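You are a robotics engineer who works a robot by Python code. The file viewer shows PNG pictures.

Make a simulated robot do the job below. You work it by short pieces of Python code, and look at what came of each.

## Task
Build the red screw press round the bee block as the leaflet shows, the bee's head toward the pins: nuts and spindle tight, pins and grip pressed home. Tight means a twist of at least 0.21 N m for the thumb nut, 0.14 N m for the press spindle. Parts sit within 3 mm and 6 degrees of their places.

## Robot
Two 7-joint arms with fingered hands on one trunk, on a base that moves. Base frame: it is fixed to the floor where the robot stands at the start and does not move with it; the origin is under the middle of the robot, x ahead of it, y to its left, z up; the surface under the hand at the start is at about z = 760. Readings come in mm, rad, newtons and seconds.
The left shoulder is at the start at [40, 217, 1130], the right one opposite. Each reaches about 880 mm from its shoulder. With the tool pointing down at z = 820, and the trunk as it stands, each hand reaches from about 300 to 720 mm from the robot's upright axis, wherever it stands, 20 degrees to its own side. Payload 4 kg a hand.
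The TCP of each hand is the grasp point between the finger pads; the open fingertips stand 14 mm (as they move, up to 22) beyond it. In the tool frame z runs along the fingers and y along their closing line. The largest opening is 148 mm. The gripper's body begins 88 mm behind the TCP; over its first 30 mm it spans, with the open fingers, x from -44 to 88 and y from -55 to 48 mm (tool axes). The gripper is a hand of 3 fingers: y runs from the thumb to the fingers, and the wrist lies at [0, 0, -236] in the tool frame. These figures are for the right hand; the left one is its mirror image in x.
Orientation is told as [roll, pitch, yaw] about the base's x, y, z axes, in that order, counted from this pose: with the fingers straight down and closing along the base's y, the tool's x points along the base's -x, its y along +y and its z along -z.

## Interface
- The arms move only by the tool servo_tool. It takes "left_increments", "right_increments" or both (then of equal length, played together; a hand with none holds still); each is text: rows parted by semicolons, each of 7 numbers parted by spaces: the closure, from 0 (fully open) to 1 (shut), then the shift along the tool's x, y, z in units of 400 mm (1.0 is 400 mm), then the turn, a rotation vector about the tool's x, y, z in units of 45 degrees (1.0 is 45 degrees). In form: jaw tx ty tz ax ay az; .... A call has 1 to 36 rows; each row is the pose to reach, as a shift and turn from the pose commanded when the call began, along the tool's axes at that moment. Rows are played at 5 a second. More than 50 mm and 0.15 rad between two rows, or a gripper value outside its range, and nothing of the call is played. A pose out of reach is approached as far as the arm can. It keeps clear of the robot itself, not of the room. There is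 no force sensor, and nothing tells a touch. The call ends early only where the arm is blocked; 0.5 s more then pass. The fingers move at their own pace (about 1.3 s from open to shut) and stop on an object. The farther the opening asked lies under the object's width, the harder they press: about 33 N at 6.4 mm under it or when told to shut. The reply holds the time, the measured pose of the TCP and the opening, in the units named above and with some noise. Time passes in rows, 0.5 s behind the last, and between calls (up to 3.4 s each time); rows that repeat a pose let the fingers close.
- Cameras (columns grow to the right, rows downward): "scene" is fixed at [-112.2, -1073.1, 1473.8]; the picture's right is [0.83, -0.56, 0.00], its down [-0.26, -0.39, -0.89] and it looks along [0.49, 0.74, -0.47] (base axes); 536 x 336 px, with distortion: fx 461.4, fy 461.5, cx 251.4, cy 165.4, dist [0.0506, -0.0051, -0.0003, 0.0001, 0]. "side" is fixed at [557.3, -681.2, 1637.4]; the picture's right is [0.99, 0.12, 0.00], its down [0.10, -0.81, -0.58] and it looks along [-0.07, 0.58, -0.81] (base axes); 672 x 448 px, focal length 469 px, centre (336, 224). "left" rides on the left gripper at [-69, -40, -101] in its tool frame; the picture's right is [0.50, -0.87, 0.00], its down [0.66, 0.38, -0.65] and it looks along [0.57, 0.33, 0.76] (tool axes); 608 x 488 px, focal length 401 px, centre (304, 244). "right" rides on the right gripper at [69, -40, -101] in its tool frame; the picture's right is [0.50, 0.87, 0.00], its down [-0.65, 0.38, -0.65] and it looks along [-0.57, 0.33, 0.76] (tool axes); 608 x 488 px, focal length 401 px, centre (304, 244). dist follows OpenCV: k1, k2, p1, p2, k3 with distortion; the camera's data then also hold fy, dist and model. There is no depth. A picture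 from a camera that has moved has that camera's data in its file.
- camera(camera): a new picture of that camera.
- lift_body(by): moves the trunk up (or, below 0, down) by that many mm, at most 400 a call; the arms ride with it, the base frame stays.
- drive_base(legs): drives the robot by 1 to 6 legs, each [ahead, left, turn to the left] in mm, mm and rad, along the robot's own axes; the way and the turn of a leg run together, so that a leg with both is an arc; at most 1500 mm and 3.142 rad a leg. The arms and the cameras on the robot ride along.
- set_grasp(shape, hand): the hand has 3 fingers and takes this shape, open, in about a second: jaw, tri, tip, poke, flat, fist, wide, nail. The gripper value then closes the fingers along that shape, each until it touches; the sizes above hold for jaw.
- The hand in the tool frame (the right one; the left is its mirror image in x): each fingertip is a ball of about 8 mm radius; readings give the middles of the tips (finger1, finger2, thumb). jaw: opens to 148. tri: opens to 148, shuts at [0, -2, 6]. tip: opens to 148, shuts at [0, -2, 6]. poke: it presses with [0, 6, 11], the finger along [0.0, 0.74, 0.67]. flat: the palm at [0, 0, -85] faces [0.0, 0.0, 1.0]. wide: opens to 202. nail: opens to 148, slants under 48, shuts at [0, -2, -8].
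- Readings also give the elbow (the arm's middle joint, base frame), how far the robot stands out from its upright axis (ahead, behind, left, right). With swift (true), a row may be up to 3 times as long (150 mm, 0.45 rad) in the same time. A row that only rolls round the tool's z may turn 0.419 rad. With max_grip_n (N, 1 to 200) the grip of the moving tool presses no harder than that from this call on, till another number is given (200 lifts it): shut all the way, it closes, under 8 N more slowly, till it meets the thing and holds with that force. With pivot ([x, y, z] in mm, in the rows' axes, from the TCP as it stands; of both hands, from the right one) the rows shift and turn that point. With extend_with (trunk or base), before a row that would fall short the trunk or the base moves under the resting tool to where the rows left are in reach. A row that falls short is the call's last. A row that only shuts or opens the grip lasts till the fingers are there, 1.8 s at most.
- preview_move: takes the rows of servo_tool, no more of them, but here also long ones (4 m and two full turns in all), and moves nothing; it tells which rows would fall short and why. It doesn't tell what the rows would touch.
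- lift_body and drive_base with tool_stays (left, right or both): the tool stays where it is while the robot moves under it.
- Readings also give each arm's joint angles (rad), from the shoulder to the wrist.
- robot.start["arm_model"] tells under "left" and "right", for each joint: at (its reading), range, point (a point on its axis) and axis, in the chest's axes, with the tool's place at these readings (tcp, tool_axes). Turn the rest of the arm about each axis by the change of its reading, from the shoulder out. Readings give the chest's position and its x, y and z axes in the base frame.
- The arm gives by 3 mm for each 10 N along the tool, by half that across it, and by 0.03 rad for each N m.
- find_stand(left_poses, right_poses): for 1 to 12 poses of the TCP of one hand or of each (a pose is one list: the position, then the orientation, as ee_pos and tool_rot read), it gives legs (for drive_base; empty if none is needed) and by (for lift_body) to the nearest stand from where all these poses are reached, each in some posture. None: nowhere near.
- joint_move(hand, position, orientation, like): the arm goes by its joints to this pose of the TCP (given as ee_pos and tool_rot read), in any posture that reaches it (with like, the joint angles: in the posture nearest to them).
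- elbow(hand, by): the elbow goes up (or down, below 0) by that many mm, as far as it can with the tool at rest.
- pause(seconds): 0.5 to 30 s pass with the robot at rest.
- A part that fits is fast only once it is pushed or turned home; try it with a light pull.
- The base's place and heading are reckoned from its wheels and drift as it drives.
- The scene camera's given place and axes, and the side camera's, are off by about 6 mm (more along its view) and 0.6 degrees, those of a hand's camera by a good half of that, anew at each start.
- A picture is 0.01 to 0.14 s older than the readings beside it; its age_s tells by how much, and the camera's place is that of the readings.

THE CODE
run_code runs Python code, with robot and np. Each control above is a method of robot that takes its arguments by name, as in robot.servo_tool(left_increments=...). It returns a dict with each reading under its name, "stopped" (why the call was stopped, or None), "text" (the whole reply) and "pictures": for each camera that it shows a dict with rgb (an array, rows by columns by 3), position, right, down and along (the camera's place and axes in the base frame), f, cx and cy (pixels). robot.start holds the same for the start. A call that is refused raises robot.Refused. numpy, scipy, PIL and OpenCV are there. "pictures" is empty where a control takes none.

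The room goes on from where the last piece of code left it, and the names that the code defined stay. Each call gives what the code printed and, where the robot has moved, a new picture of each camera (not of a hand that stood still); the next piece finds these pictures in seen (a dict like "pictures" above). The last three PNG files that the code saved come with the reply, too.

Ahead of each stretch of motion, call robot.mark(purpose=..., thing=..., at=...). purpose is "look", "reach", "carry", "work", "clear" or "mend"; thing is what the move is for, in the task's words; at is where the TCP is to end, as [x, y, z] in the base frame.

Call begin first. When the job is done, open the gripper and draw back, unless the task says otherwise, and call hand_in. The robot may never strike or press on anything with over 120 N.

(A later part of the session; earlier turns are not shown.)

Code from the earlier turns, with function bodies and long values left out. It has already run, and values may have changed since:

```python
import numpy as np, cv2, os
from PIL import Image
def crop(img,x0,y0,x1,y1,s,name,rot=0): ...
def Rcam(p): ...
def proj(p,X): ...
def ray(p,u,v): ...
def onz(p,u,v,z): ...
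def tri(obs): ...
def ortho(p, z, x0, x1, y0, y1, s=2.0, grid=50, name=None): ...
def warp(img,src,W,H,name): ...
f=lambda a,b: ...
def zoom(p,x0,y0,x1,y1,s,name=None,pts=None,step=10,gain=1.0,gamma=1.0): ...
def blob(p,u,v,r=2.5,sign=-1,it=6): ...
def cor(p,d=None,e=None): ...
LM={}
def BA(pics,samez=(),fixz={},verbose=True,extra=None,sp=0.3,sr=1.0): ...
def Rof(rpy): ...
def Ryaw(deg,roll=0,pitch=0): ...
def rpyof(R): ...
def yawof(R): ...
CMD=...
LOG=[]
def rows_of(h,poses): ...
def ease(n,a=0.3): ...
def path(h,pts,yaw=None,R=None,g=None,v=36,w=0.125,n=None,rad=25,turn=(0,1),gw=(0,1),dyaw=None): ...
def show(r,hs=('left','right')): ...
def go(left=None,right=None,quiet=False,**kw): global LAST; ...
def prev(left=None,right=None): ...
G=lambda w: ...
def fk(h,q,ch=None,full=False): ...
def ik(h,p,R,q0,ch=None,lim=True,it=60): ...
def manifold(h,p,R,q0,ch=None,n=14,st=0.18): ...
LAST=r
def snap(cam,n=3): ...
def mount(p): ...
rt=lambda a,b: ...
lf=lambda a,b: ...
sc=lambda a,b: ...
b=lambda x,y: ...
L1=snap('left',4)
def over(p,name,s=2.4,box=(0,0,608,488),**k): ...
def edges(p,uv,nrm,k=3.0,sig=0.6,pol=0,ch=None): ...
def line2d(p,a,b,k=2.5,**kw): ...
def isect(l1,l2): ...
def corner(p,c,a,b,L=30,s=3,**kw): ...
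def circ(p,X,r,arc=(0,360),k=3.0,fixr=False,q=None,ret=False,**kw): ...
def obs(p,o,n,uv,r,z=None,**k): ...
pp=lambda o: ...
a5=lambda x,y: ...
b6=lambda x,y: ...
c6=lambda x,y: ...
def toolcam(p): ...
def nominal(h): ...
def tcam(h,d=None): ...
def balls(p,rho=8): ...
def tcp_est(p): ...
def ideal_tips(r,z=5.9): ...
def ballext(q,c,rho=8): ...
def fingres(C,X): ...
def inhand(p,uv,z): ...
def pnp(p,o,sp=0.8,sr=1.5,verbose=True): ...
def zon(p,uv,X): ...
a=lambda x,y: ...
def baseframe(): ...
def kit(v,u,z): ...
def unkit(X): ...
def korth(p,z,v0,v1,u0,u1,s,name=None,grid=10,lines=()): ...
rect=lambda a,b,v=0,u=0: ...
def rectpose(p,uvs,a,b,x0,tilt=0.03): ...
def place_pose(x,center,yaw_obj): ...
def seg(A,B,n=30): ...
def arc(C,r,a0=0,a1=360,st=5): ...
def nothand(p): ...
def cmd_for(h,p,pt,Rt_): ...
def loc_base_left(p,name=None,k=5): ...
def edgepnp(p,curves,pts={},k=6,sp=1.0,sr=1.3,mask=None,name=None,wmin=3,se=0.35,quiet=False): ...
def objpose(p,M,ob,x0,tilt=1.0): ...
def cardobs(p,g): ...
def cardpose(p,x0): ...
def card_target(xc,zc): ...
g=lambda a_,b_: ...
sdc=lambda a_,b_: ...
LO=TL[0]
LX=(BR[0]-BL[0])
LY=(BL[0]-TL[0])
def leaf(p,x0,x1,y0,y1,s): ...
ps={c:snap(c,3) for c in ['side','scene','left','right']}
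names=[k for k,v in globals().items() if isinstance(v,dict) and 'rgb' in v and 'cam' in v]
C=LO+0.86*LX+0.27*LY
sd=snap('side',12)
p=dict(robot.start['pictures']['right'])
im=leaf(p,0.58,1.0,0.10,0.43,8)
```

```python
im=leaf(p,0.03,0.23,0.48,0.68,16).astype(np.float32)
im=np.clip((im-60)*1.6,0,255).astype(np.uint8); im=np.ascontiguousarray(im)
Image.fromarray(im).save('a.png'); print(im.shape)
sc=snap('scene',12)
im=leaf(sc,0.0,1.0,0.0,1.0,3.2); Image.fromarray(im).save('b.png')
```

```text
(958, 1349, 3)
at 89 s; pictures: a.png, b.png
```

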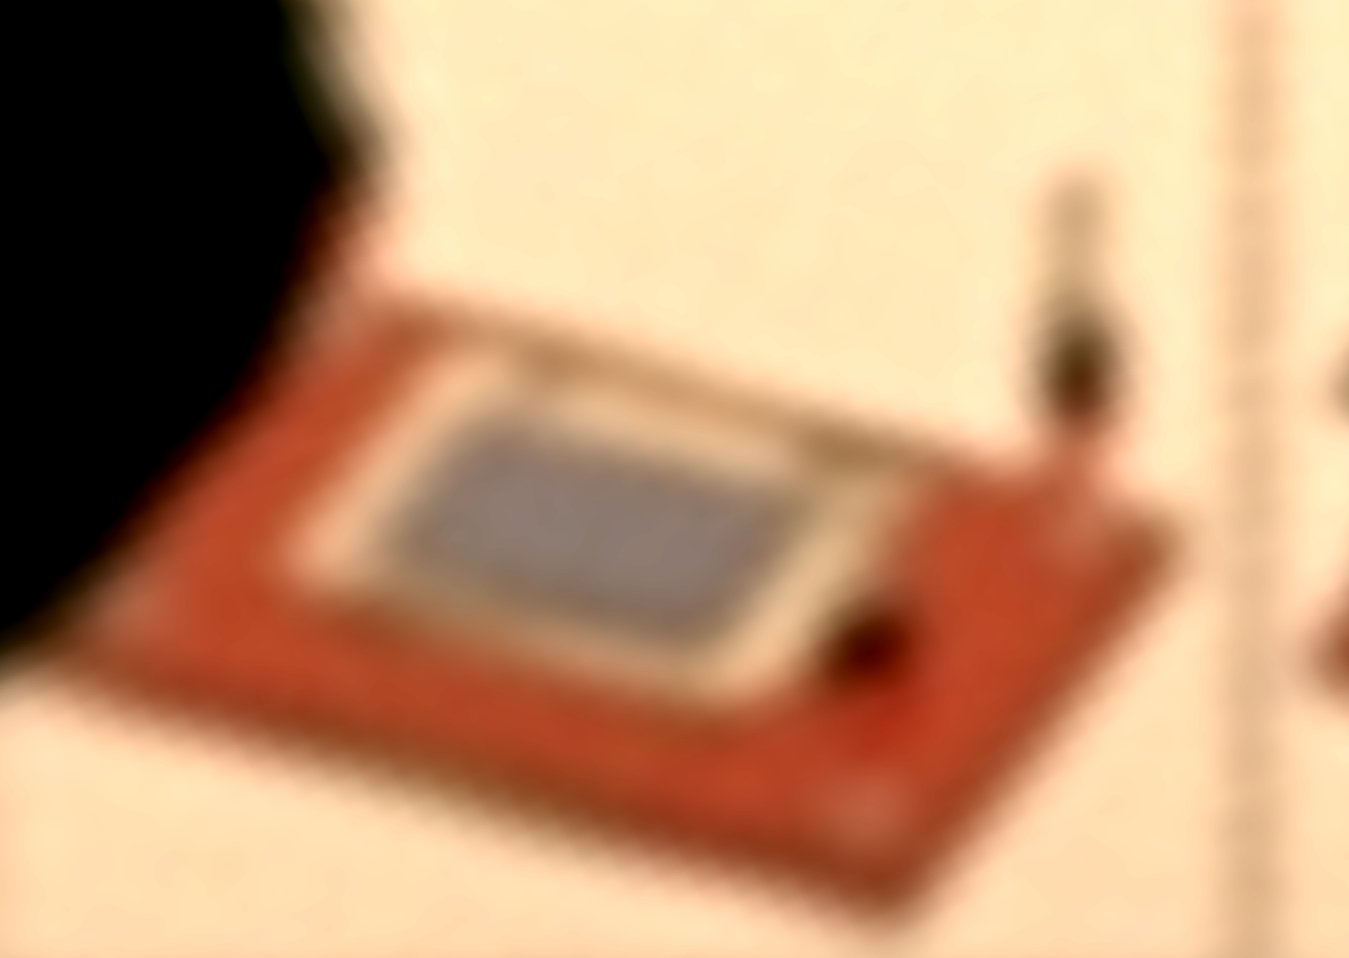

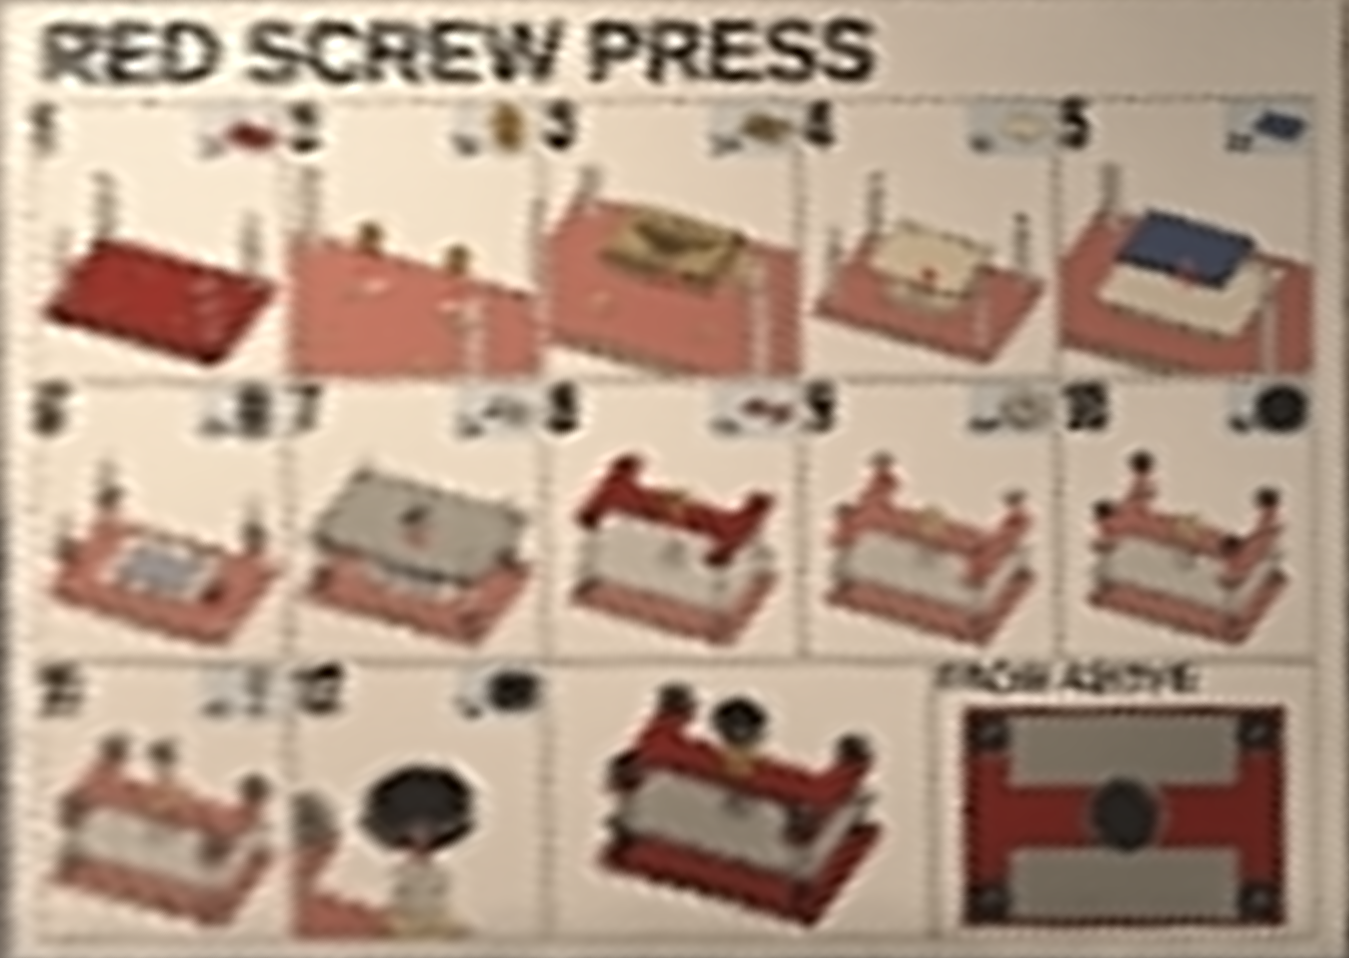

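```python
sv={h:dict(CMD[h]) for h in CMD}
c=CMD['left']['p']
L=path('left',[c+[0,0,130],[444,-256,930],[444,-256,781]],yaw=-46,g=G(115),turn=(0.28,0.7))
Rr=path('right',[[573,-450,930]],yaw=200,n=len(L))
print(len(L)); r=prev(left=L,right=Rr)
print(robot.start['arm_model']['left'])
print(LAST['left_joint angles'],LAST['right_joint angles'])
```

```text
16
left hand would fall short: row 10, 11, 12, 13, 14, 15, 16 (row 10: joint 2 at its end (1 is at the shoulder); short by 19.0 mm and 0.052 rad; no clear posture reaches the last pose from here; it does with the base 0.0 mm ahead and -100.0 to the left; it does with the tool turned by [-0.192, -0.175, 0.0] rad about the base axes; with extend_with the robot looks for a place from which the rows are in reach)
left fingertips at the last pose, as now bent (base frame): [[506.0, -274.0, 776.0], [428.0, -196.0, 777.0], [398.0, -299.0, 776.0]]
right fingertips at the last pose, as now bent (base frame): [[620.0, -458.0, 924.0], [543.0, -486.0, 924.0], [557.0, -405.0, 924.0]]
{'at': [2.02144, 0.29077, -1.57307, 1.62961, -1.82369, 2.05216, -0.90024], 'range': [[-1.15192, 2.96706], [-0.40143, 2.56563], [-2.56563, 2.56563], [0.03491, 2.51327], [-2.86234, 2.86234], [-2.86234, 2.86234], [-3.00197, 3.00197]], 'point': [[35.6, 147.8, 0.8], [35.6, 218.0, 0.7], [130.0, 249.5, 46.7], [357.8, 294.1, 157.9], [402.5, 214.5, 179.7], [441.7, 30.7, 198.6], [442.1, 30.6, 143.6]], 'axis': [[0.0, -1.0, 0.0013], [-0.4391, 0.0011, 0.8985], [-0.8608, -0.2872, -0.4203], [0.4385, 0.001, -0.8987], [-0.2074, 0.9731, -0.1001], [0.5344, 0.6796, 0.5025], [-0.0066, 0.0017, 1.0]], 'slides': [False, False, False, False, False, False, False], 'tcp': [443.2, 30.3, -37.1], 'tool_axes': [[-1.0, -0.0005, -0.0066], [-0.0005, 1.0, -0.0017], [0.0066, -0.0017, -1.0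]]}
[1.513, 0.035, -1.803, 1.677, -2.135, 1.607, -0.644] [2.079, 0.951, -2.171, 1.848, -1.805, 1.585, -2.304]
at 89 s; pictures: scene, side
```

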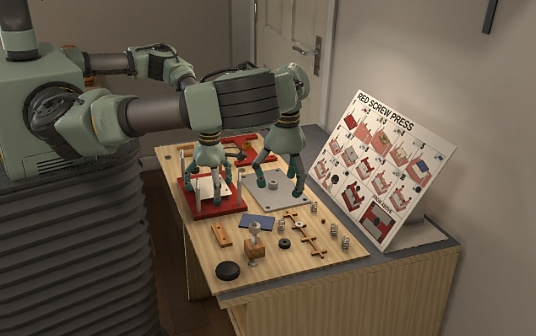

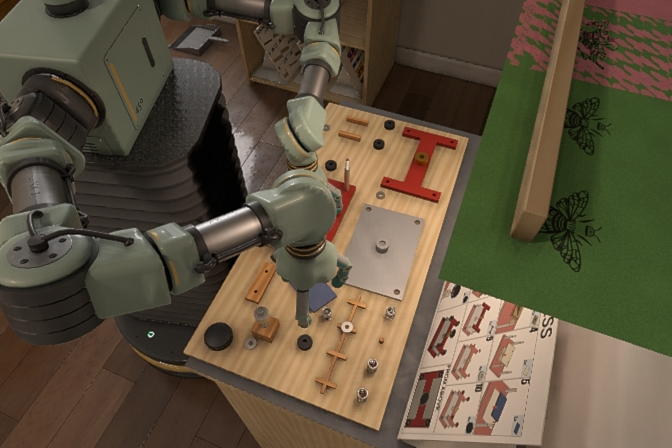

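```python
def pv(h,poses):
    r=robot.preview_move(**{h+'_increments':rows_of(h,poses)}); print(r['text'][:600]); print()
c=CMD['right']['p']
for tgt in (-46,-40,-35,300,305,310):
    print(tgt)
    P=path('right',[[444,-256,900],[444,-256,781]],dyaw=tgt-240,g=G(115),turn=(0,0.5),n=20)
    pv('right',P)
print(robot.start['arm_model']['right']['range'])
```

```text
-46
every row is in reach
right fingertips at the last pose, as now bent (base frame): [[433.0, -210.0, 775.0], [490.0, -269.0, 775.0], [410.0, -289.0, 775.0]]

-40
every row is in reach
right fingertips at the last pose, as now bent (base frame): [[428.0, -211.0, 775.0], [491.0, -264.0, 775.0], [413.0, -293.0, 775.0]]

-35
every row is in reach
right fingertips at the last pose, as now bent (base frame): [[424.0, -213.0, 775.0], [491.0, -260.0, 775.0], [416.0, -295.0, 775.0]]

300
every row is in reach
right fingertips at the last pose, as now bent (base frame): [[444.0, -208.0, 775.0], [485.0, -279.0, 775.0], [402.0, -280.0, 775.0]]

305
every row is in reach
right fingertips at the last pose, as now bent (base frame): [[440.0, -209.0, 775.0], [487.0, -276.0, 775.0], [405.0, -283.0, 775.0]]

310
right hand would fall short: row 10, 11, 12, 13 (row 10: joint 3, 7 at its end (1 is at the shoulder); short by 10.0 mm and 0.122 rad; another posture of the arm reaches the last pose; with extend_with the robot looks for a place from which the rows are in reach)
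right fingertips at the last pose, as now bent (base frame): [[436.0, -209.0, 775.0], [489.0, -272.0, 775.0], [407.0, -287.0, 775.0]]

[[-1.15192, 2.96706], [-0.40143, 2.56563], [-2.56563, 2.56563], [0.03491, 2.51327], [-2.86234, 2.86234], [-2.86234, 2.86234], [-3.00197, 3.00197]]
at 89 s; pictures: scene, side
```

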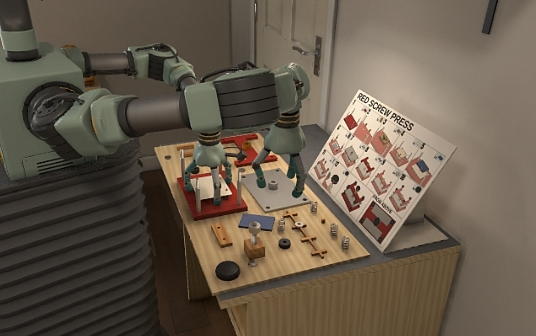

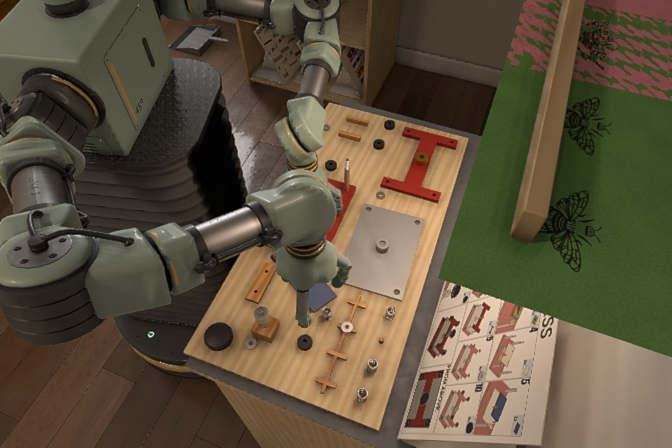

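```python
def tipsT(r,h):
    p=np.array(r[h+'_ee_pos']); Rm=Rof(r[h+'_tool_rot']); T=(np.array(r[h+'_fingertips'])-p)@Rm
    return np.round(np.hypot(T[:,0],T[:,1]),1),np.round(np.degrees(np.arctan2(T[:,1],T[:,0]))),np.round(T[:,2],1)
for i,(r,c) in enumerate(LOG):
    for h in ('left','right'):
        if i==0 or abs(c[h]['g']-LOG[i-1][1][h]['g'])>1e-6 or c[h]['g']>0.99:
            print(i,h,np.round(c[h]['p']),'yaw %.0f'%yawof(c[h]['R']),'wcmd %.1f'%((1-c[h]['g'])*148),'w',r[h+'_grip_width'],*tipsT(r,h))
print(LAST['text'])
```

```text
0 left [530. 170. 935.] yaw 89 wcmd 105.0 w 102.2 [593.5 493.6 573.2] [75. 72. 65.] [932.5 932.1 932.2]
0 right [ 353. -223.  822.] yaw 76 wcmd 34.0 w 34.1 [406.1 440.7 405.4] [111. 108. 105.] [815.7 816.2 816.6]
1 right [ 351. -220.  796.] yaw 76 wcmd 0.0 w 21.1 [408.6 424.7 404.9] [109. 108. 106.] [800.3 797.5 796.2]
2 right [ 351. -220.  796.] yaw 76 wcmd 26.0 w 25.6 [407.8 427.4 403.1] [109. 108. 106.] [801.4 796.2 794.6]
3 right [ 351. -220.  796.] yaw 76 wcmd 30.0 w 30.1 [404.6 436.4 402.9] [111. 108. 105.] [790.3 790.5 790.2]
4 right [ 352. -220.  795.] yaw 76 wcmd 0.0 w 11.4 [408.8 424.6 407.5] [110. 108. 106.] [791.7 792.6 791.3]
5 right [463. -38. 822.] yaw 76 wcmd 0.0 w 11.1 [455.8 475.6 465.7] [81. 81. 79.] [813.5 816.4 815.2]
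6 right [461. -37. 803.] yaw 76 wcmd 0.0 w 11.4 [454.4 473.5 464.3] [81. 81. 79.] [799.6 799.6 799.3]
7 right [461. -36. 798.] yaw 76 wcmd 0.0 w 12.3 [455.4 474.2 465.6] [81. 81. 79.] [796.5 796.9 797.3]
8 right [461. -36. 792.] yaw 76 wcmd 0.0 w 12.5 [456.6 475.4 466.8] [81. 81. 79.] [792.  792.4 792.8]
9 right [461. -36. 788.] yaw 76 wcmd 0.0 w 12.6 [458.5 477.1 468.5] [81. 81. 79.] [790.8 791.1 791.6]
10 right [461. -36. 801.] yaw 76 wcmd 0.0 w 12.0 [454.7 471.8 462.4] [82. 81. 79.] [794.7 795.6 794.9]
11 right [461. -36. 801.] yaw 76 wcmd 28.0 w 28.5 [445.8 483.  462.1] [82. 81. 78.] [794.  795.  794.7]
12 right [ 341. -271.  796.] yaw -164 wcmd 30.0 w 30.2 [431.1 460.6 423.9] [-123. -126. -128.] [788.3 788.5 788.7]
13 right [ 340. -270.  796.] yaw -164 wcmd 0.0 w 11.0 [434.1 450.9 431.1] [-124. -126. -127.] [788.4 787.3 789.2]
14 right [ 446. -106.  822.] yaw -164 wcmd 0.0 w 10.2 [452.  471.8 458. ] [-149. -150. -152.] [817.8 817.  818.5]
15 right [ 446. -105.  801.] yaw -164 wcmd 0.0 w 10.2 [450.5 469.8 456.5] [-150. -150. -152.] [799.  798.3 799.7]
16 right [ 447. -106.  791.] yaw -164 wcmd 0.0 w 11.5 [450.3 470.4 456.1] [-150. -150. -152.] [793.  793.4 793.4]
17 right [ 447. -106.  786.] yaw -164 wcmd 0.0 w 11.6 [450.4 470.4 456.6] [-150. -150. -152.] [793.5 793.2 793.2]
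18 right [ 447. -106.  800.] yaw -164 wcmd 0.0 w 11.3 [448.4 468.8 454.7] [-149. -150. -152.] [794.4 794.5 793.9]
19 right [ 447. -106.  800.] yaw -164 wcmd 28.0 w 20.0 [447.9 474.9 455.5] [-149. -150. -153.] [794.1 794.7 794.4]
20 left [536.  86. 850.] yaw 89 wcmd 78.0 w 77.4 [574.4 493.3 547.1] [83. 82. 75.] [847.9 847.  848. ]
20 right [ 470. -330.  930.] yaw -120 wcmd 80.0 w 78.7 [547.9 614.2 541. ] [-81. -85. -89.] [929.  929.3 928.4]
22 left [535.  88. 782.] yaw 90 wcmd 0.0 w 56.0 [570.6 503.1 544.7] [83. 82. 77.] [780.2 780.  781.9]
23 left [406. -78. 811.] yaw -14 wcmd 0.0 w 54.8 [450.  382.  411.2] [ -5.  -3. -10.] [807.4 807.4 807.1]
24 left [406. -78. 797.] yaw -14 wcmd 0.0 w 55.3 [448.  380.5 408.7] [-4. -2. -9.] [796.6 797.2 797.4]
25 left [407. -78. 797.] yaw -14 wcmd 0.0 w 55.3 [454.3 386.8 414.9] [-3. -2. -9.] [790.8 791.9 792. ]
26 left [407. -78. 798.] yaw -14 wcmd 80.0 w 81.9 [464.  381.3 412.8] [ -2.   0. -11.] [793.4 794.2 792.4]
27 left [484. 227. 787.] yaw -13 wcmd 130.0 w 128.0 [579.8 462.  571.2] [-33. -38. -46.] [781.2 781.1 781.2]
28 left [485. 227. 787.] yaw -13 wcmd 0.0 w 91.4 [567.8 485.5 562.2] [-35. -38. -44.] [780.6 781.7 780.8]
29 left [485. 227. 787.] yaw -13 wcmd 128.0 w 125.6 [580.3 465.2 571.7] [-33. -38. -45.] [781.2 781.6 781.5]
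30 left [487. 238. 788.] yaw -14 wcmd 110.0 w 105.9 [577.4 482.5 572.9] [-35. -39. -45.] [780.4 780.2 779.8]
33 left [487. 238. 786.] yaw -14 wcmd 0.0 w 93.7 [574.5 489.5 569.1] [-35. -39. -45.] [778.8 779.1 778.9]
34 left [487. 238. 801.] yaw -14 wcmd 0.0 w 90.1 [573.5 491.6 569. ] [-36. -39. -45.] [794.9 795.7 795.2]
35 left [416. -72. 812.] yaw -14 wcmd 0.0 w 89.1 [466.6 380.9 411.8] [ -1.   2. -11.] [810.7 810.  810.2]
36 left [415. -72. 804.] yaw -14 wcmd 0.0 w 89.1 [467.5 381.5 413.7] [ -3.  -0. -12.] [800.3 800.1 798.3]
37 left [415. -73. 800.] yaw -14 wcmd 0.0 w 89.0 [469.3 383.7 414.1] [ -2.   1. -11.] [795.9 795.7 794.6]
38 left [416. -73. 798.] yaw -14 wcmd 109.0 w 111.3 [479.7 371.1 410. ] [ -2.   2. -13.] [795.5 795.7 795.4]
clock: 89.2
left_ee_pos: [414.5, -73.7, 799.0]
left_tool_rot: [0.001, 0.006, -0.253]
left_grip_width: 111.3
left_shape: jaw
left_fingertips: [[-58.1, 32.6, 6.4], [53.6, 31.5, 5.6], [0.2, -62.2, 5.9]]
left_joint angles: [1.513, 0.035, -1.803, 1.677, -2.135, 1.607, -0.644]
left_elbow: [405.5, 196.5, 1101.4]
right_ee_pos: [468.4, -331.7, 929.2]
right_tool_rot: [-0.005, 0.002, -2.096]
right_grip_width: 78.7
right_shape: jaw
right_fingertips: [[40.8, 23.4, 6.1], [-40.7, 24.1, 6.0], [-0.2, -48.3, 6.2]]
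right_joint angles: [2.079, 0.951, -2.171, 1.848, -1.805, 1.585, -2.304]
right_elbow: [248.5, -499.6, 1230.5]
left joints allow a turn about the tool's z of: [2.443, -4.014]
trunk travel left (down, up): [-300.0, 206.0]
robot x, y, heading: [-1.6, -2.5, 0.006]
stands out: [541.0, 276.0, 276.0, 581.0]
chest position: [4.8, -1.7, 1129.0]
chest axes: [[1.0, 0.0, -0.0044], [0.0, 1.0, 0.0018], [0.0044, -0.0018, 1.0]]
at 89 s; pictures: none, as the robot has not moved
```

```python
def tipsT(r,h):
    T=np.array(r[h+'_fingertips'])
    return np.round(np.hypot(T[:,0],T[:,1]),1),np.round(np.degrees(np.arctan2(T[:,1],T[:,0]))),np.round(T[:,2],1)
for i,(r,c) in enumerate(LOG):
    for h in ('left','right'):
        if i==0 or abs(c[h]['g']-LOG[i-1][1][h]['g'])>1e-6 or c[h]['g']>0.99:
            print(i,h,np.round(c[h]['p']),'yaw %.0f'%yawof(c[h]['R']),'wcmd %.1f'%((1-c[h]['g'])*148),'w',r[h+'_grip_width'],*tipsT(r,h))
```

```text
0 left [530. 170. 935.] yaw 89 wcmd 105.0 w 102.2 [60.2 59.6 60.5] [149.  30. -90.] [5.9 5.9 6. ]
0 right [ 353. -223.  822.] yaw 76 wcmd 34.0 w 34.1 [24.2 23.5 24.9] [ 29. 151. -92.] [6.2 5.7 5.2]
1 right [ 351. -220.  796.] yaw 76 wcmd 0.0 w 21.1 [ 9.3 11.2 16.2] [ 25. 149. -89.] [0.  2.9 4.2]
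2 right [ 351. -220.  796.] yaw 76 wcmd 26.0 w 25.6 [10.6 14.4 18.1] [ 28. 149. -88.] [-1.9  3.3  4.9]
3 right [ 351. -220.  796.] yaw 76 wcmd 30.0 w 30.1 [21.7 22.  23.5] [ 30. 150. -91.] [5.8 5.6 5.8]
4 right [ 352. -220.  795.] yaw 76 wcmd 0.0 w 11.4 [13.3 10.3 13.4] [ 33. 148. -91.] [4.9 4.  5.2]
5 right [463. -38. 822.] yaw 76 wcmd 0.0 w 11.1 [13.3 10.3 13.4] [ 33. 148. -91.] [6.9 4.  5.2]
6 right [461. -37. 803.] yaw 76 wcmd 0.0 w 11.4 [12.3  9.2 13.4] [ 27. 156. -91.] [4.9 4.9 5.2]
7 right [461. -36. 798.] yaw 76 wcmd 0.0 w 12.3 [12.3  9.  12. ] [ 27. 152. -92.] [4.9 4.4 4. ]
8 right [461. -36. 792.] yaw 76 wcmd 0.0 w 12.5 [12.3  9.  12. ] [ 27. 152. -92.] [4.9 4.4 4. ]
9 right [461. -36. 788.] yaw 76 wcmd 0.0 w 12.6 [13.1  9.  12. ] [ 33. 152. -92.] [4.9 4.4 4. ]
10 right [461. -36. 801.] yaw 76 wcmd 0.0 w 12.0 [12.2  9.  11.4] [ 39. 152. -88.] [5.3 4.4 5.1]
11 right [461. -36. 801.] yaw 76 wcmd 28.0 w 28.5 [21.8 21.6 22.3] [ 33. 154. -91.] [6.8 5.8 6.1]
12 right [ 341. -271.  796.] yaw -164 wcmd 30.0 w 30.2 [22.  22.6 23.1] [ 31. 150. -89.] [6.  5.7 5.7]
13 right [ 340. -270.  796.] yaw -164 wcmd 0.0 w 11.0 [11.5 12.8 12.1] [ 29. 152. -91.] [5.2 6.3 4.5]
14 right [ 446. -106.  822.] yaw -164 wcmd 0.0 w 10.2 [11.5 11.8 12.1] [ 29. 153. -91.] [5.2 6.  4.5]
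15 right [ 446. -105.  801.] yaw -164 wcmd 0.0 w 10.2 [11.5 11.5 12.1] [ 29. 149. -91.] [5.2 5.9 4.5]
16 right [ 447. -106.  791.] yaw -164 wcmd 0.0 w 11.5 [11.4 12.  11.4] [ 27. 149. -88.] [4.9 4.5 4.5]
17 right [ 447. -106.  786.] yaw -164 wcmd 0.0 w 11.6 [12.6 12.  10.8] [ 33. 149. -90.] [4.2 4.5 4.5]
18 right [ 447. -106.  800.] yaw -164 wcmd 0.0 w 11.3 [12.3 12.  11.8] [ 29. 149. -90.] [4.5 4.5 5.1]
19 right [ 447. -106.  800.] yaw -164 wcmd 28.0 w 20.0 [16.  16.3 16.9] [ 30. 149. -89.] [4.8 4.2 4.5]
20 left [536.  86. 850.] yaw 89 wcmd 78.0 w 77.4 [46.4 47.4 47.2] [151.  30. -90.] [6.  6.6 5.7]
20 right [ 470. -330.  930.] yaw -120 wcmd 80.0 w 78.7 [46.8 47.3 48.3] [ 29. 149. -90.] [5.9 6.  6.2]
22 left [535.  88. 782.] yaw 90 wcmd 0.0 w 56.0 [37.6 37.7 29.3] [154.  25. -90.] [4.9 4.8 3.1]
23 left [406. -78. 811.] yaw -14 wcmd 0.0 w 54.8 [38.3 38.8 27. ] [154.  26. -91.] [4.4 4.8 3.6]
24 left [406. -78. 797.] yaw -14 wcmd 0.0 w 55.3 [38.5 38.8 27. ] [152.  26. -91.] [5.3 4.8 3.6]
25 left [407. -78. 797.] yaw -14 wcmd 0.0 w 55.3 [38.5 38.8 27. ] [152.  26. -91.] [5.3 4.8 3.6]
26 left [407. -78. 798.] yaw -14 wcmd 80.0 w 81.9 [49.  49.  49.4] [150.  30. -90.] [5.8 5.6 6. ]
27 left [484. 227. 787.] yaw -13 wcmd 130.0 w 128.0 [72.7 74.  73.6] [150.  29. -90.] [5.6 5.9 5.3]
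28 left [485. 227. 787.] yaw -13 wcmd 0.0 w 91.4 [50.4 51.4 55. ] [151.  29. -90.] [6.4 5.4 5.9]
29 left [485. 227. 787.] yaw -13 wcmd 128.0 w 125.6 [71.4 71.8 73.1] [150.  30. -90.] [5.8 5.6 5.2]
30 left [487. 238. 788.] yaw -14 wcmd 110.0 w 105.9 [59.9 59.6 62.5] [150.  30. -91.] [6.1 6.4 6.4]
33 left [487. 238. 786.] yaw -14 wcmd 0.0 w 93.7 [52.9 53.3 54.7] [151.  30. -90.] [6.5 6.3 6.1]
34 left [487. 238. 801.] yaw -14 wcmd 0.0 w 90.1 [51.9 51.7 54.2] [150.  31. -90.] [6.1 5.4 5.5]
35 left [416. -72. 812.] yaw -14 wcmd 0.0 w 89.1 [50.9 51.7 54.2] [150.  31. -90.] [5.1 5.4 5.5]
36 left [415. -72. 804.] yaw -14 wcmd 0.0 w 89.1 [50.9 51.7 52.4] [150.  31. -89.] [5.1 5.4 6.7]
37 left [415. -73. 800.] yaw -14 wcmd 0.0 w 89.0 [50.9 51.7 52.4] [150.  31. -89.] [5.1 5.4 6.7]
38 left [416. -73. 798.] yaw -14 wcmd 109.0 w 111.3 [66.6 62.2 62.2] [151.  30. -90.] [6.4 5.6 5.9]
at 89 s; pictures: none, as the robot has not moved
```

```python
for tgt in (310,312,314,316,320):
    print(tgt)
    P=path('right',[[444,-256,840],[444,-256,781]],dyaw=tgt-240,g=G(115),turn=(0,0.85),n=20)
    pv('right',P)
for z in (930,860,781):
  print(z)
  for q in manifold('right',np.array([444,-256,z]),Ryaw(300),LAST['right_joint angles'],n=6)[::2]: print(np.round(q,2))
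```

```text
310
every row is in reach
right fingertips at the last pose, as now bent (base frame): [[436.0, -209.0, 775.0], [489.0, -272.0, 775.0], [407.0, -287.0, 775.0]]

312
every row is in reach
right fingertips at the last pose, as now bent (base frame): [[434.0, -209.0, 775.0], [489.0, -270.0, 775.0], [408.0, -288.0, 775.0]]

314
right hand would fall short: row 16 (row 16: joint 3, 7 at its end (1 is at the shoulder); short by 10.0 mm and 0.035 rad; another posture of the arm reaches the last pose; with extend_with the robot looks for a place from which the rows are in reach)
right fingertips at the last pose, as now bent (base frame): [[433.0, -210.0, 775.0], [490.0, -269.0, 775.0], [410.0, -289.0, 775.0]]

316
right hand would fall short: row 15, 16, 17, 18, 19, 20 (row 15: joint 3, 7 at its end (1 is at the shoulder); short by 5.0 mm and 0.052 rad; another posture of the arm reaches the last pose; with extend_with the robot looks for a place from which the rows are in reach)
right fingertips at the last pose, as now bent (base frame): [[431.0, -210.0, 775.0], [490.0, -267.0, 775.0], [411.0, -290.0, 775.0]]

320
right hand would fall short: row 14, 15, 16, 17, 18, 19, 20 (row 14: joint 3, 7 at its end (1 is at the shoulder); short by 3.0 mm and 0.035 rad; another posture of the arm reaches the last pose; with extend_with the robot looks for a place from which the rows are in reach)
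right fingertips at the last pose, as now bent (base frame): [[428.0, -211.0, 775.0], [491.0, -264.0, 775.0], [413.0, -293.0, 775.0]]

930
[ 2.4   0.52 -2.74  1.99 -1.24  0.93 -3.11]
[ 2.33  0.64 -2.57  1.99 -1.44  1.11 -3.06]
[ 2.22  0.75 -2.37  1.99 -1.61  1.31 -3.05]
[ 2.08  0.83 -2.16  1.99 -1.77  1.5  -3.07]
[ 1.93  0.88 -1.94  1.99 -1.91  1.68 -3.12]
[ 1.77  0.91 -1.72  1.99 -2.04  1.85 -3.18]
[ 1.61  0.91 -1.5   1.99 -2.18  2.03 -3.26]
860
[ 2.24  0.5  -2.77  2.   -1.36  0.76 -2.94]
[ 2.17  0.62 -2.6   2.   -1.56  0.96 -2.91]
[ 2.07  0.73 -2.41  2.   -1.72  1.16 -2.92]
[ 1.93  0.82 -2.2   2.   -1.86  1.35 -2.97]
[ 1.78  0.87 -1.98  2.   -2.    1.54 -3.03]
[ 1.62  0.9  -1.76  2.   -2.12  1.71 -3.1 ]
[ 1.46  0.91 -1.53  2.   -2.25  1.89 -3.19]
781
[ 2.05  0.44 -2.81  1.94 -1.5   0.59 -2.74]
[ 1.98  0.57 -2.64  1.94 -1.68  0.8  -2.75]
[ 1.89  0.69 -2.45  1.94 -1.83  1.01 -2.8 ]
[ 1.76  0.78 -2.24  1.94 -1.97  1.2  -2.87]
[ 1.62  0.84 -2.02  1.94 -2.09  1.39 -2.94]
[ 1.46  0.88 -1.79  1.94 -2.21  1.56 -3.03]
[ 1.3   0.89 -1.57  1.94 -2.34  1.73 -3.13]
at 89 s; pictures: scene, side
```

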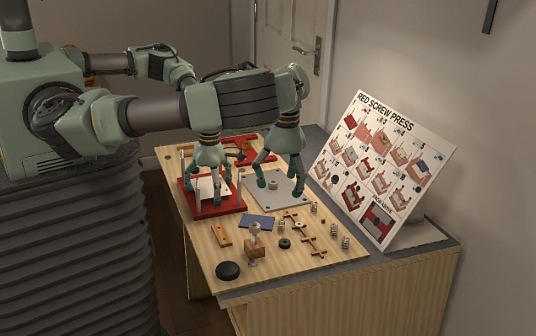

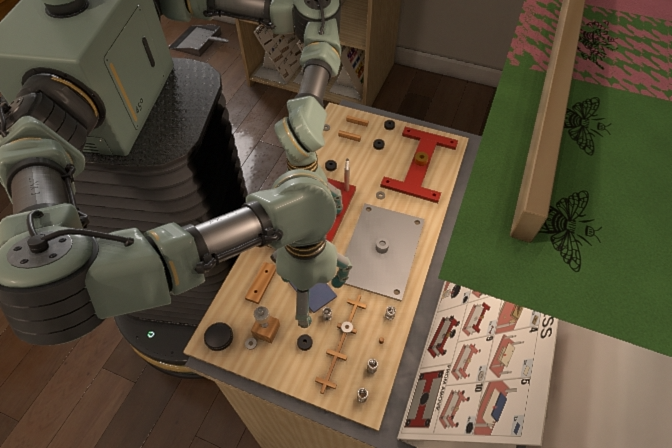

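```python
def vcam(h,p,R):
    t=tcam(h); q=dict(t); q['position']=np.asarray(p,float)+R@t['position']
    for k in ('right','down','along'): q[k]=R@t[k]
    return q
for pos,yw in [((590,190,935),80),((590,190,935),60),((590,190,935),105),((600,150,950),50),((560,190,950),110),((540,210,960),115),((560,200,960),68)]:
    q=vcam('left',pos,Ryaw(yw))
    print(pos,yw,{n:np.round(proj(q,X)).tolist() for n,X in dict(TFL=LM['TFL'],TFR=LM['TFR'],TNL=LM['TNL'],TNR=LM['TNR'],f1=kit(21,43,806),f2=kit(21,-43,806),f3=kit(-37,43,806),f4=kit(-37,-43,806),boss=np.array([587,-134,797]),YN=LM['YN']).items()})
zoom(L1,0,0,608,488,2,'a.png',step=20)
q=cor(ps['side'])
ortho(q,773.9,370,540,-340,-170,6,10,'b.png')
```

```text
(590, 190, 935) 80 {'TFL': [360.0, 396.0], 'TFR': [425.0, 479.0], 'TNL': [228.0, 426.0], 'TNR': [322.0, 496.0], 'f1': [335.0, 349.0], 'f2': [365.0, 389.0], 'f3': [283.0, 363.0], 'f4': [318.0, 401.0], 'boss': [513.0, 338.0], 'YN': [477.0, 71.0]}
(590, 190, 935) 60 {'TFL': [459.0, 377.0], 'TFR': [570.0, 454.0], 'TNL': [337.0, 430.0], 'TNR': [458.0, 486.0], 'f1': [428.0, 333.0], 'f2': [476.0, 368.0], 'f3': [380.0, 358.0], 'f4': [429.0, 389.0], 'boss': [634.0, 278.0], 'YN': [482.0, 5.0]}
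(590, 190, 935) 105 {'TFL': [241.0, 394.0], 'TFR': [262.0, 485.0], 'TNL': [86.0, 395.0], 'TNR': [152.0, 485.0], 'f1': [220.0, 341.0], 'f2': [232.0, 387.0], 'f3': [160.0, 341.0], 'f4': [179.0, 388.0], 'boss': [378.0, 372.0], 'YN': [446.0, 139.0]}
(600, 150, 950) 50 {'TFL': [443.0, 337.0], 'TFR': [596.0, 411.0], 'TNL': [340.0, 405.0], 'TNR': [486.0, 456.0], 'f1': [428.0, 301.0], 'f2': [489.0, 333.0], 'f3': [386.0, 333.0], 'f4': [446.0, 360.0], 'boss': [639.0, 215.0], 'YN': [390.0, -45.0]}
(560, 190, 950) 110 {'TFL': [259.0, 368.0], 'TFR': [259.0, 465.0], 'TNL': [102.0, 361.0], 'TNR': [148.0, 462.0], 'f1': [229.0, 320.0], 'f2': [233.0, 369.0], 'f3': [169.0, 317.0], 'f4': [180.0, 366.0], 'boss': [378.0, 360.0], 'YN': [477.0, 132.0]}
(540, 210, 960) 115 {'TFL': [268.0, 367.0], 'TFR': [251.0, 460.0], 'TNL': [118.0, 353.0], 'TNR': [143.0, 452.0], 'f1': [234.0, 319.0], 'f2': [230.0, 366.0], 'f3': [175.0, 313.0], 'f4': [179.0, 361.0], 'boss': [369.0, 364.0], 'YN': [485.0, 162.0]}
(560, 200, 960) 68 {'TFL': [452.0, 343.0], 'TFR': [533.0, 432.0], 'TNL': [325.0, 391.0], 'TNR': [425.0, 461.0], 'f1': [416.0, 310.0], 'f2': [453.0, 350.0], 'f3': [366.0, 332.0], 'f4': [406.0, 368.0], 'boss': [606.0, 273.0], 'YN': [524.0, -13.0]}
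at 89 s; pictures: a.png, b.png
```

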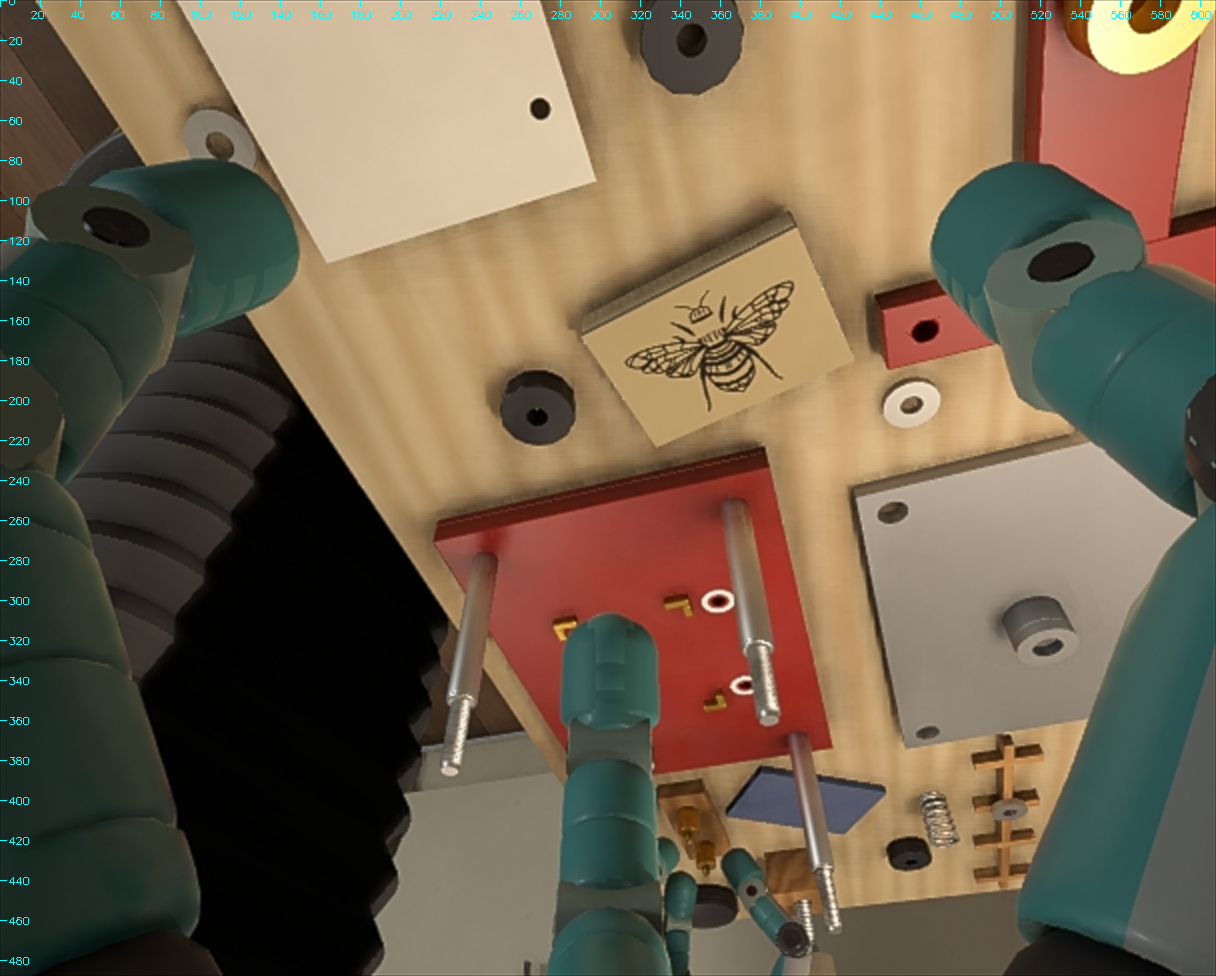

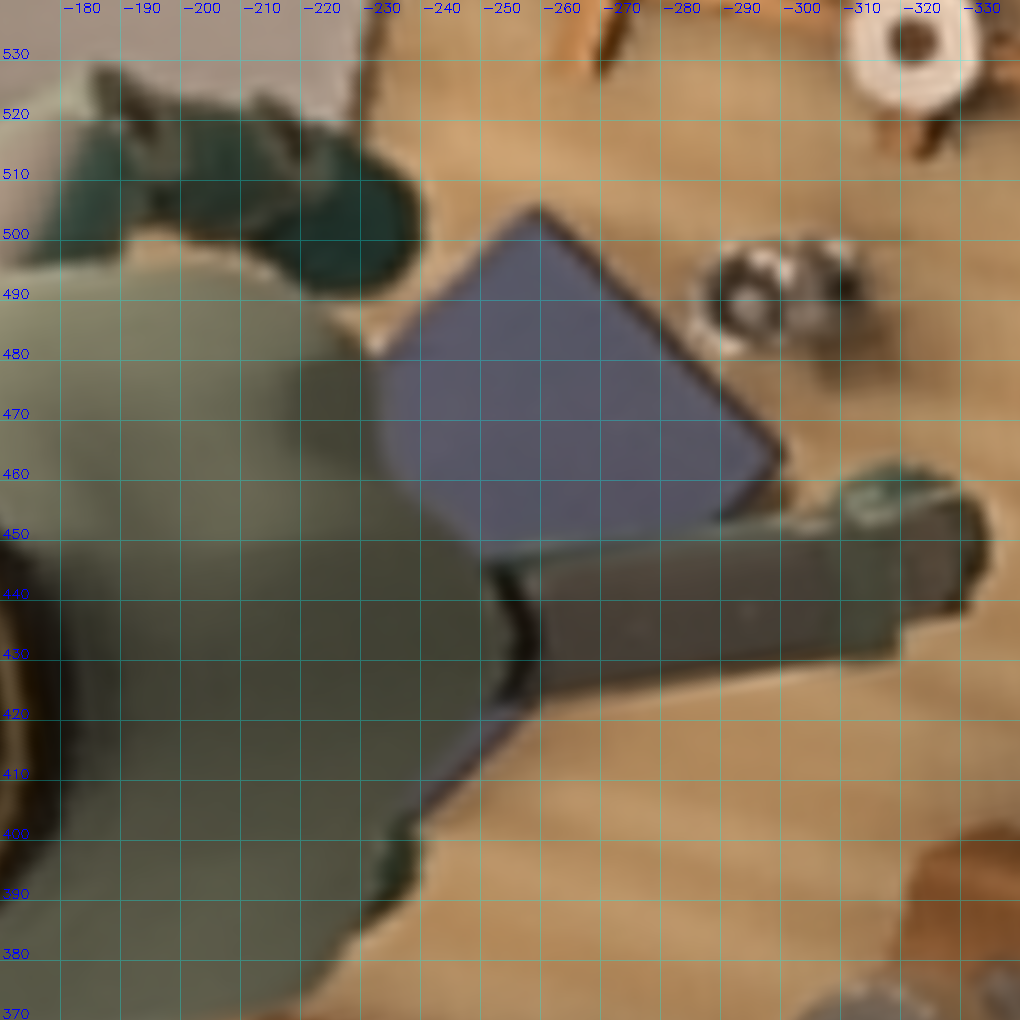

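```python
c=CMD['left']
L=[(c['p'],c['R'],G(134))]
CMD['left']=dict(c,g=G(134)); L+=path('left',[c['p']+[0,0,125],c['p']+[25,45,145]],R=Ryaw(-5),turn=(0.7,1),rad=20); CMD['left']=c
robot.mark(purpose='clear',thing='card',at=np.round(L[-1][0]).tolist())
r=go(left=L,max_grip_n=4)
FC=np.array([454,-248.4]); nF=np.array([np.cos(np.radians(45)),np.sin(np.radians(45))]); T=FC-12.4*nF
L=path('left',[[560,190,950]],R=Ryaw(110),w=0.135)
Rr=path('right',[[T[0]+3,T[1]-10,880],[T[0],T[1],822]],R=Ryaw(135),g=G(96),turn=(0,0.9),n=len(L)+1,rad=40)
print(len(L),len(Rr))
robot.mark(purpose='reach',thing='felt',at=[round(T[0]),round(T[1]),781])
r=go(left=L,right=Rr)
L21=snap('left',4); R20=snap('right',4)
over(L21,'a.png',2); over(R20,'b.png',2)
```

```text
left pos [438.7 -29.1 942.2] err [-2.03 -1.47 -0.64] yaw -4.9 rot err mrad [0.6  6.97 2.27] width 133.5 tips [[-65.3, 37.1, 7.4], [64.4, 36.5, 6.1], [0.3, -75.2, 6.1]] q [1.768, 0.171, -1.653, 1.731, -1.948, 1.799, -0.674]
20 21
left pos [557.9 189.8 949.2] err [-2.1 -0.2 -0.8] yaw 109.7 rot err mrad [-2.9   2.14 -5.87] width 133.5 tips [[-65.3, 37.1, 7.4], [64.4, 36.5, 6.1], [0.3, -75.2, 6.1]] q [1.695, 0.579, -1.588, 1.487, -2.126, 1.99, 0.599]
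right pos [ 444.1 -256.9  820.5] err [-1.13  0.27 -1.5 ] yaw 134.9 rot err mrad [ 0.    4.24 -1.19] width 95.6 tips [[48.0, 28.4, 5.7], [-48.4, 27.2, 6.4], [0.0, -54.7, 5.2]] q [1.693, 0.869, -1.983, 1.979, -2.054, 1.48, -0.11]
at 97 s; pictures: scene, right, left, side, a.png, b.png
```

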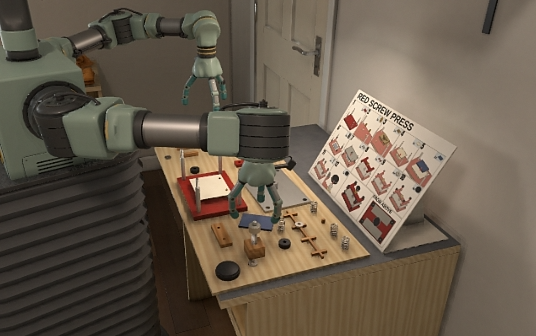

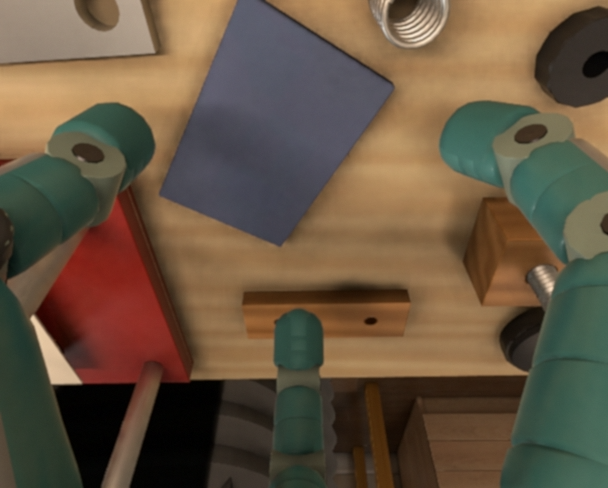

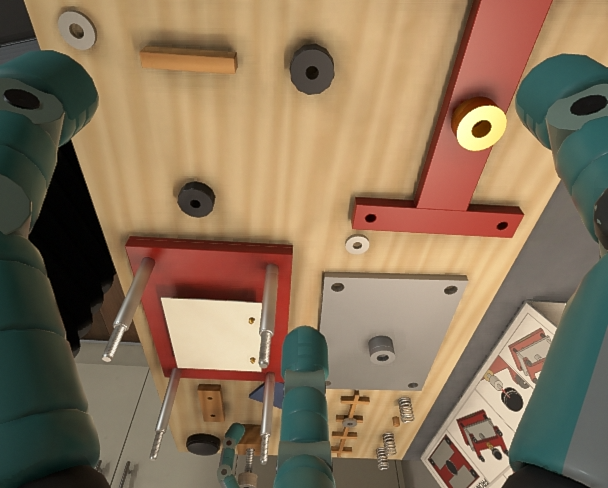

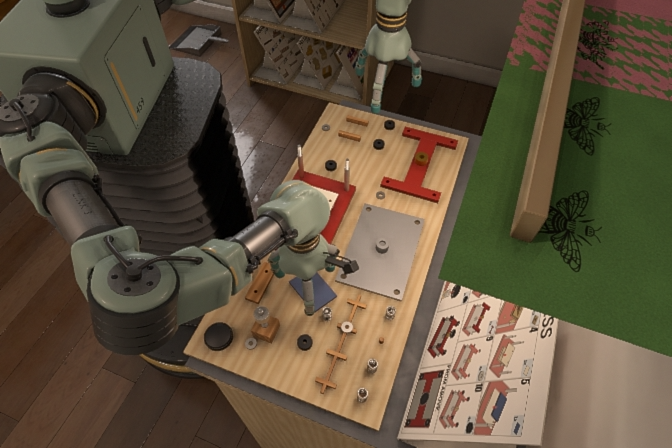

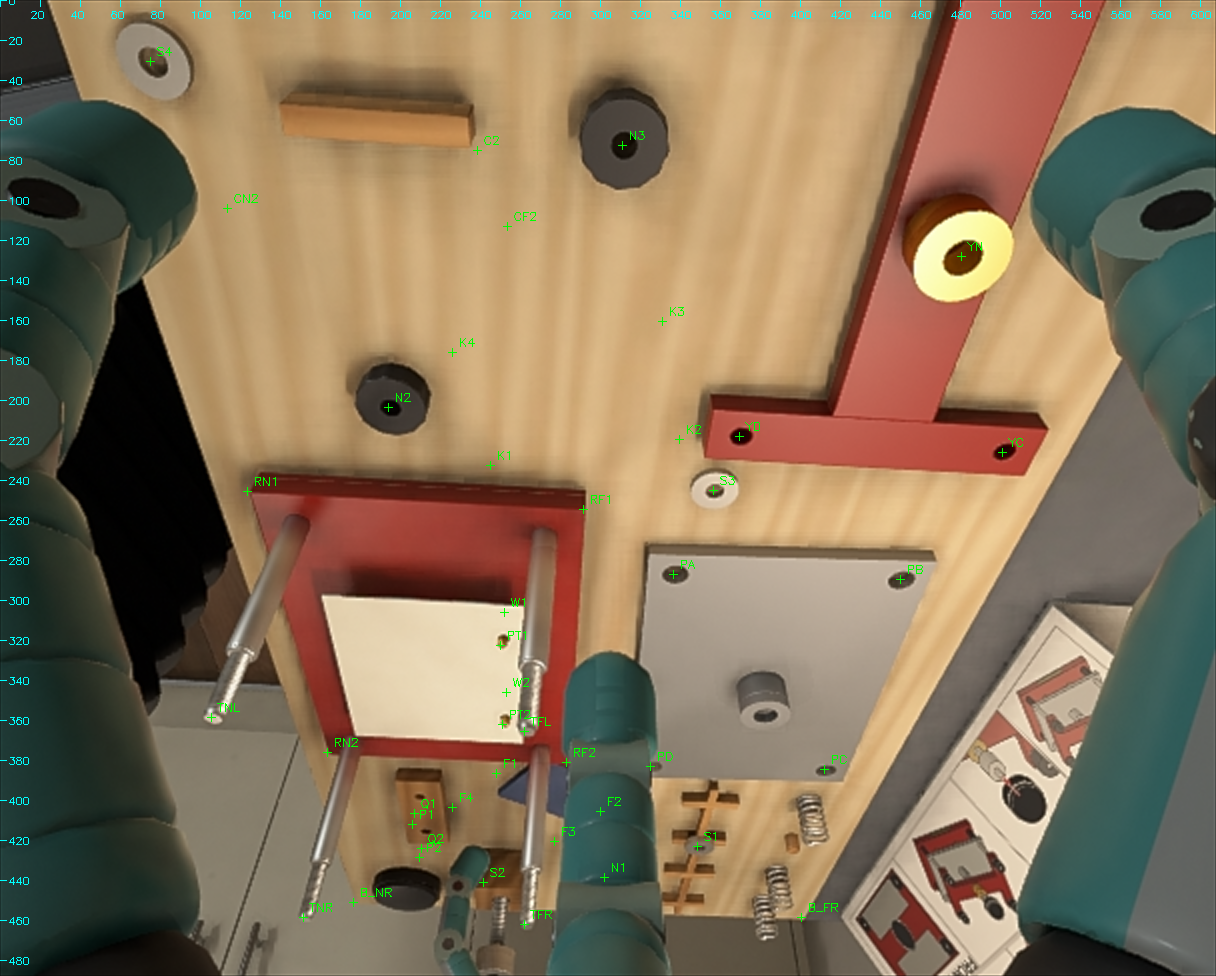

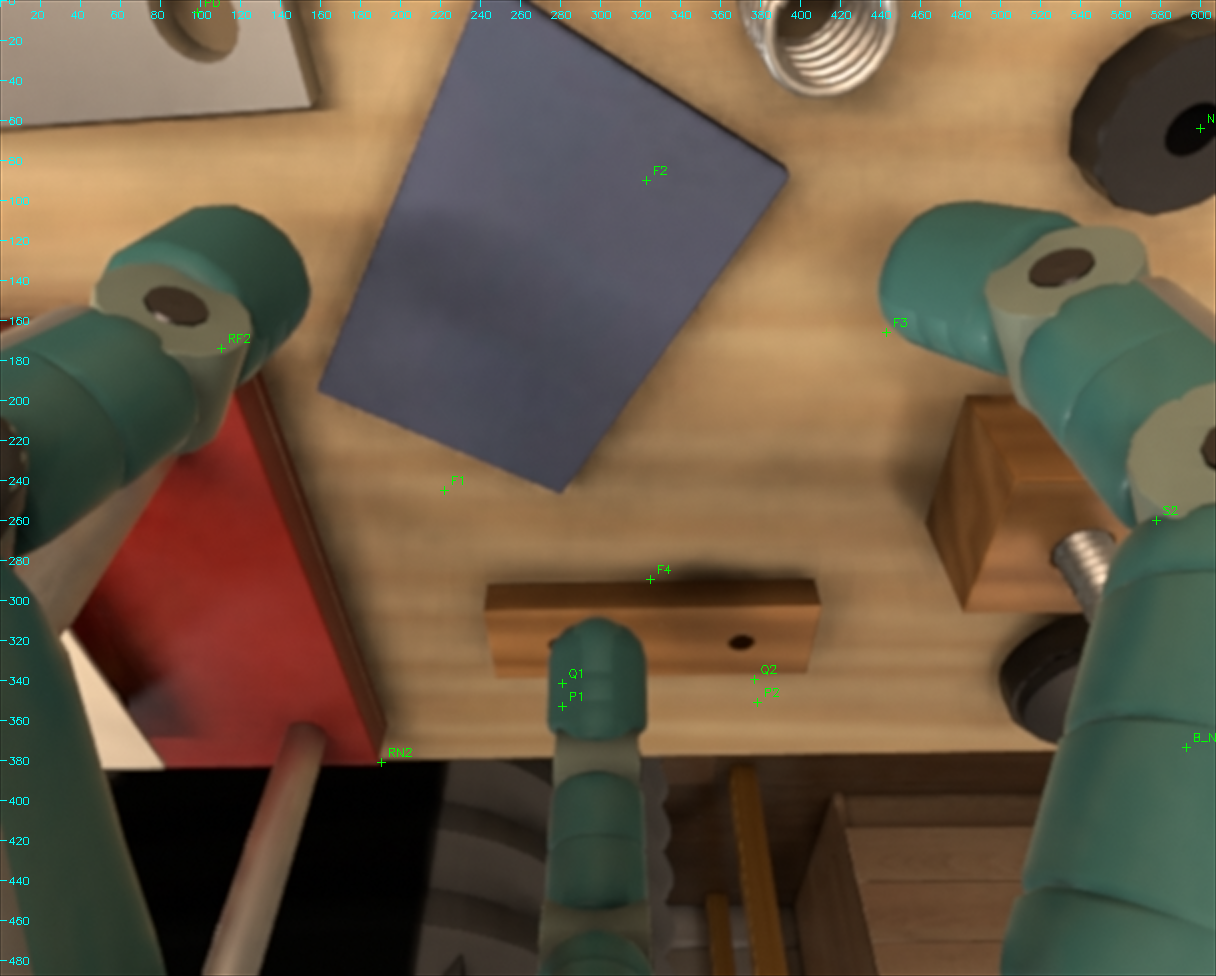

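```python
q=cor(R20); ZF=773.9
cs=[onz(q,*uv,ZF) for uv in [(158.5,194.5),(280.3,246.3),(394.5,87.0)]]
for c_ in cs: print(c_)
print(np.linalg.norm(cs[0]-cs[1]),np.linalg.norm(cs[1]-cs[2]),(cs[0]+cs[2])/2,np.degrees(np.arctan2(*(cs[1]-cs[2])[1::-1])),np.degrees(np.arctan2(*(cs[0]-cs[1])[1::-1])))
print(tcp_est(R20)[0],yawof(tcp_est(R20)[1]),CMD['right']['p'])
print(onz(q,156.5,52.5,776.8), onz(q,190,381,784.06))
def drawtips(im,x1,y1,s,T,psi,r,rho=8,col=(0,255,0)):
    for a_ in (-90,30,150):
        x=T[0]+r*np.cos(np.radians(psi+a_)); y=T[1]+r*np.sin(np.radians(psi+a_))
        cv2.circle(im,(int((y1-y)*s),int((x1-x)*s)),int(rho*s),col,1)
im=ortho(q,ZF,370,530,-340,-170,6,10)
drawtips(im,530,-170,6,T,135,55.7); drawtips(im,530,-170,6,T,135,49.7,col=(255,255,0))
Image.fromarray(im).save('a.png')
```

```text
[ 445.32 -194.69  773.9 ]
[ 403.24 -236.39  773.9 ]
[ 464.69 -298.09  773.9 ]
59.24683887592691 87.0746971449249 [ 455.   -246.39  773.9 ] 134.88089534449372 44.746146064537285
[ 445.62 -257.01  821.42] 134.93751227378223 [ 445.23 -257.17  822.  ]
[ 497.69 -223.2   776.8 ] [ 318.84 -151.1   784.06]
at 97 s; pictures: a.png
```

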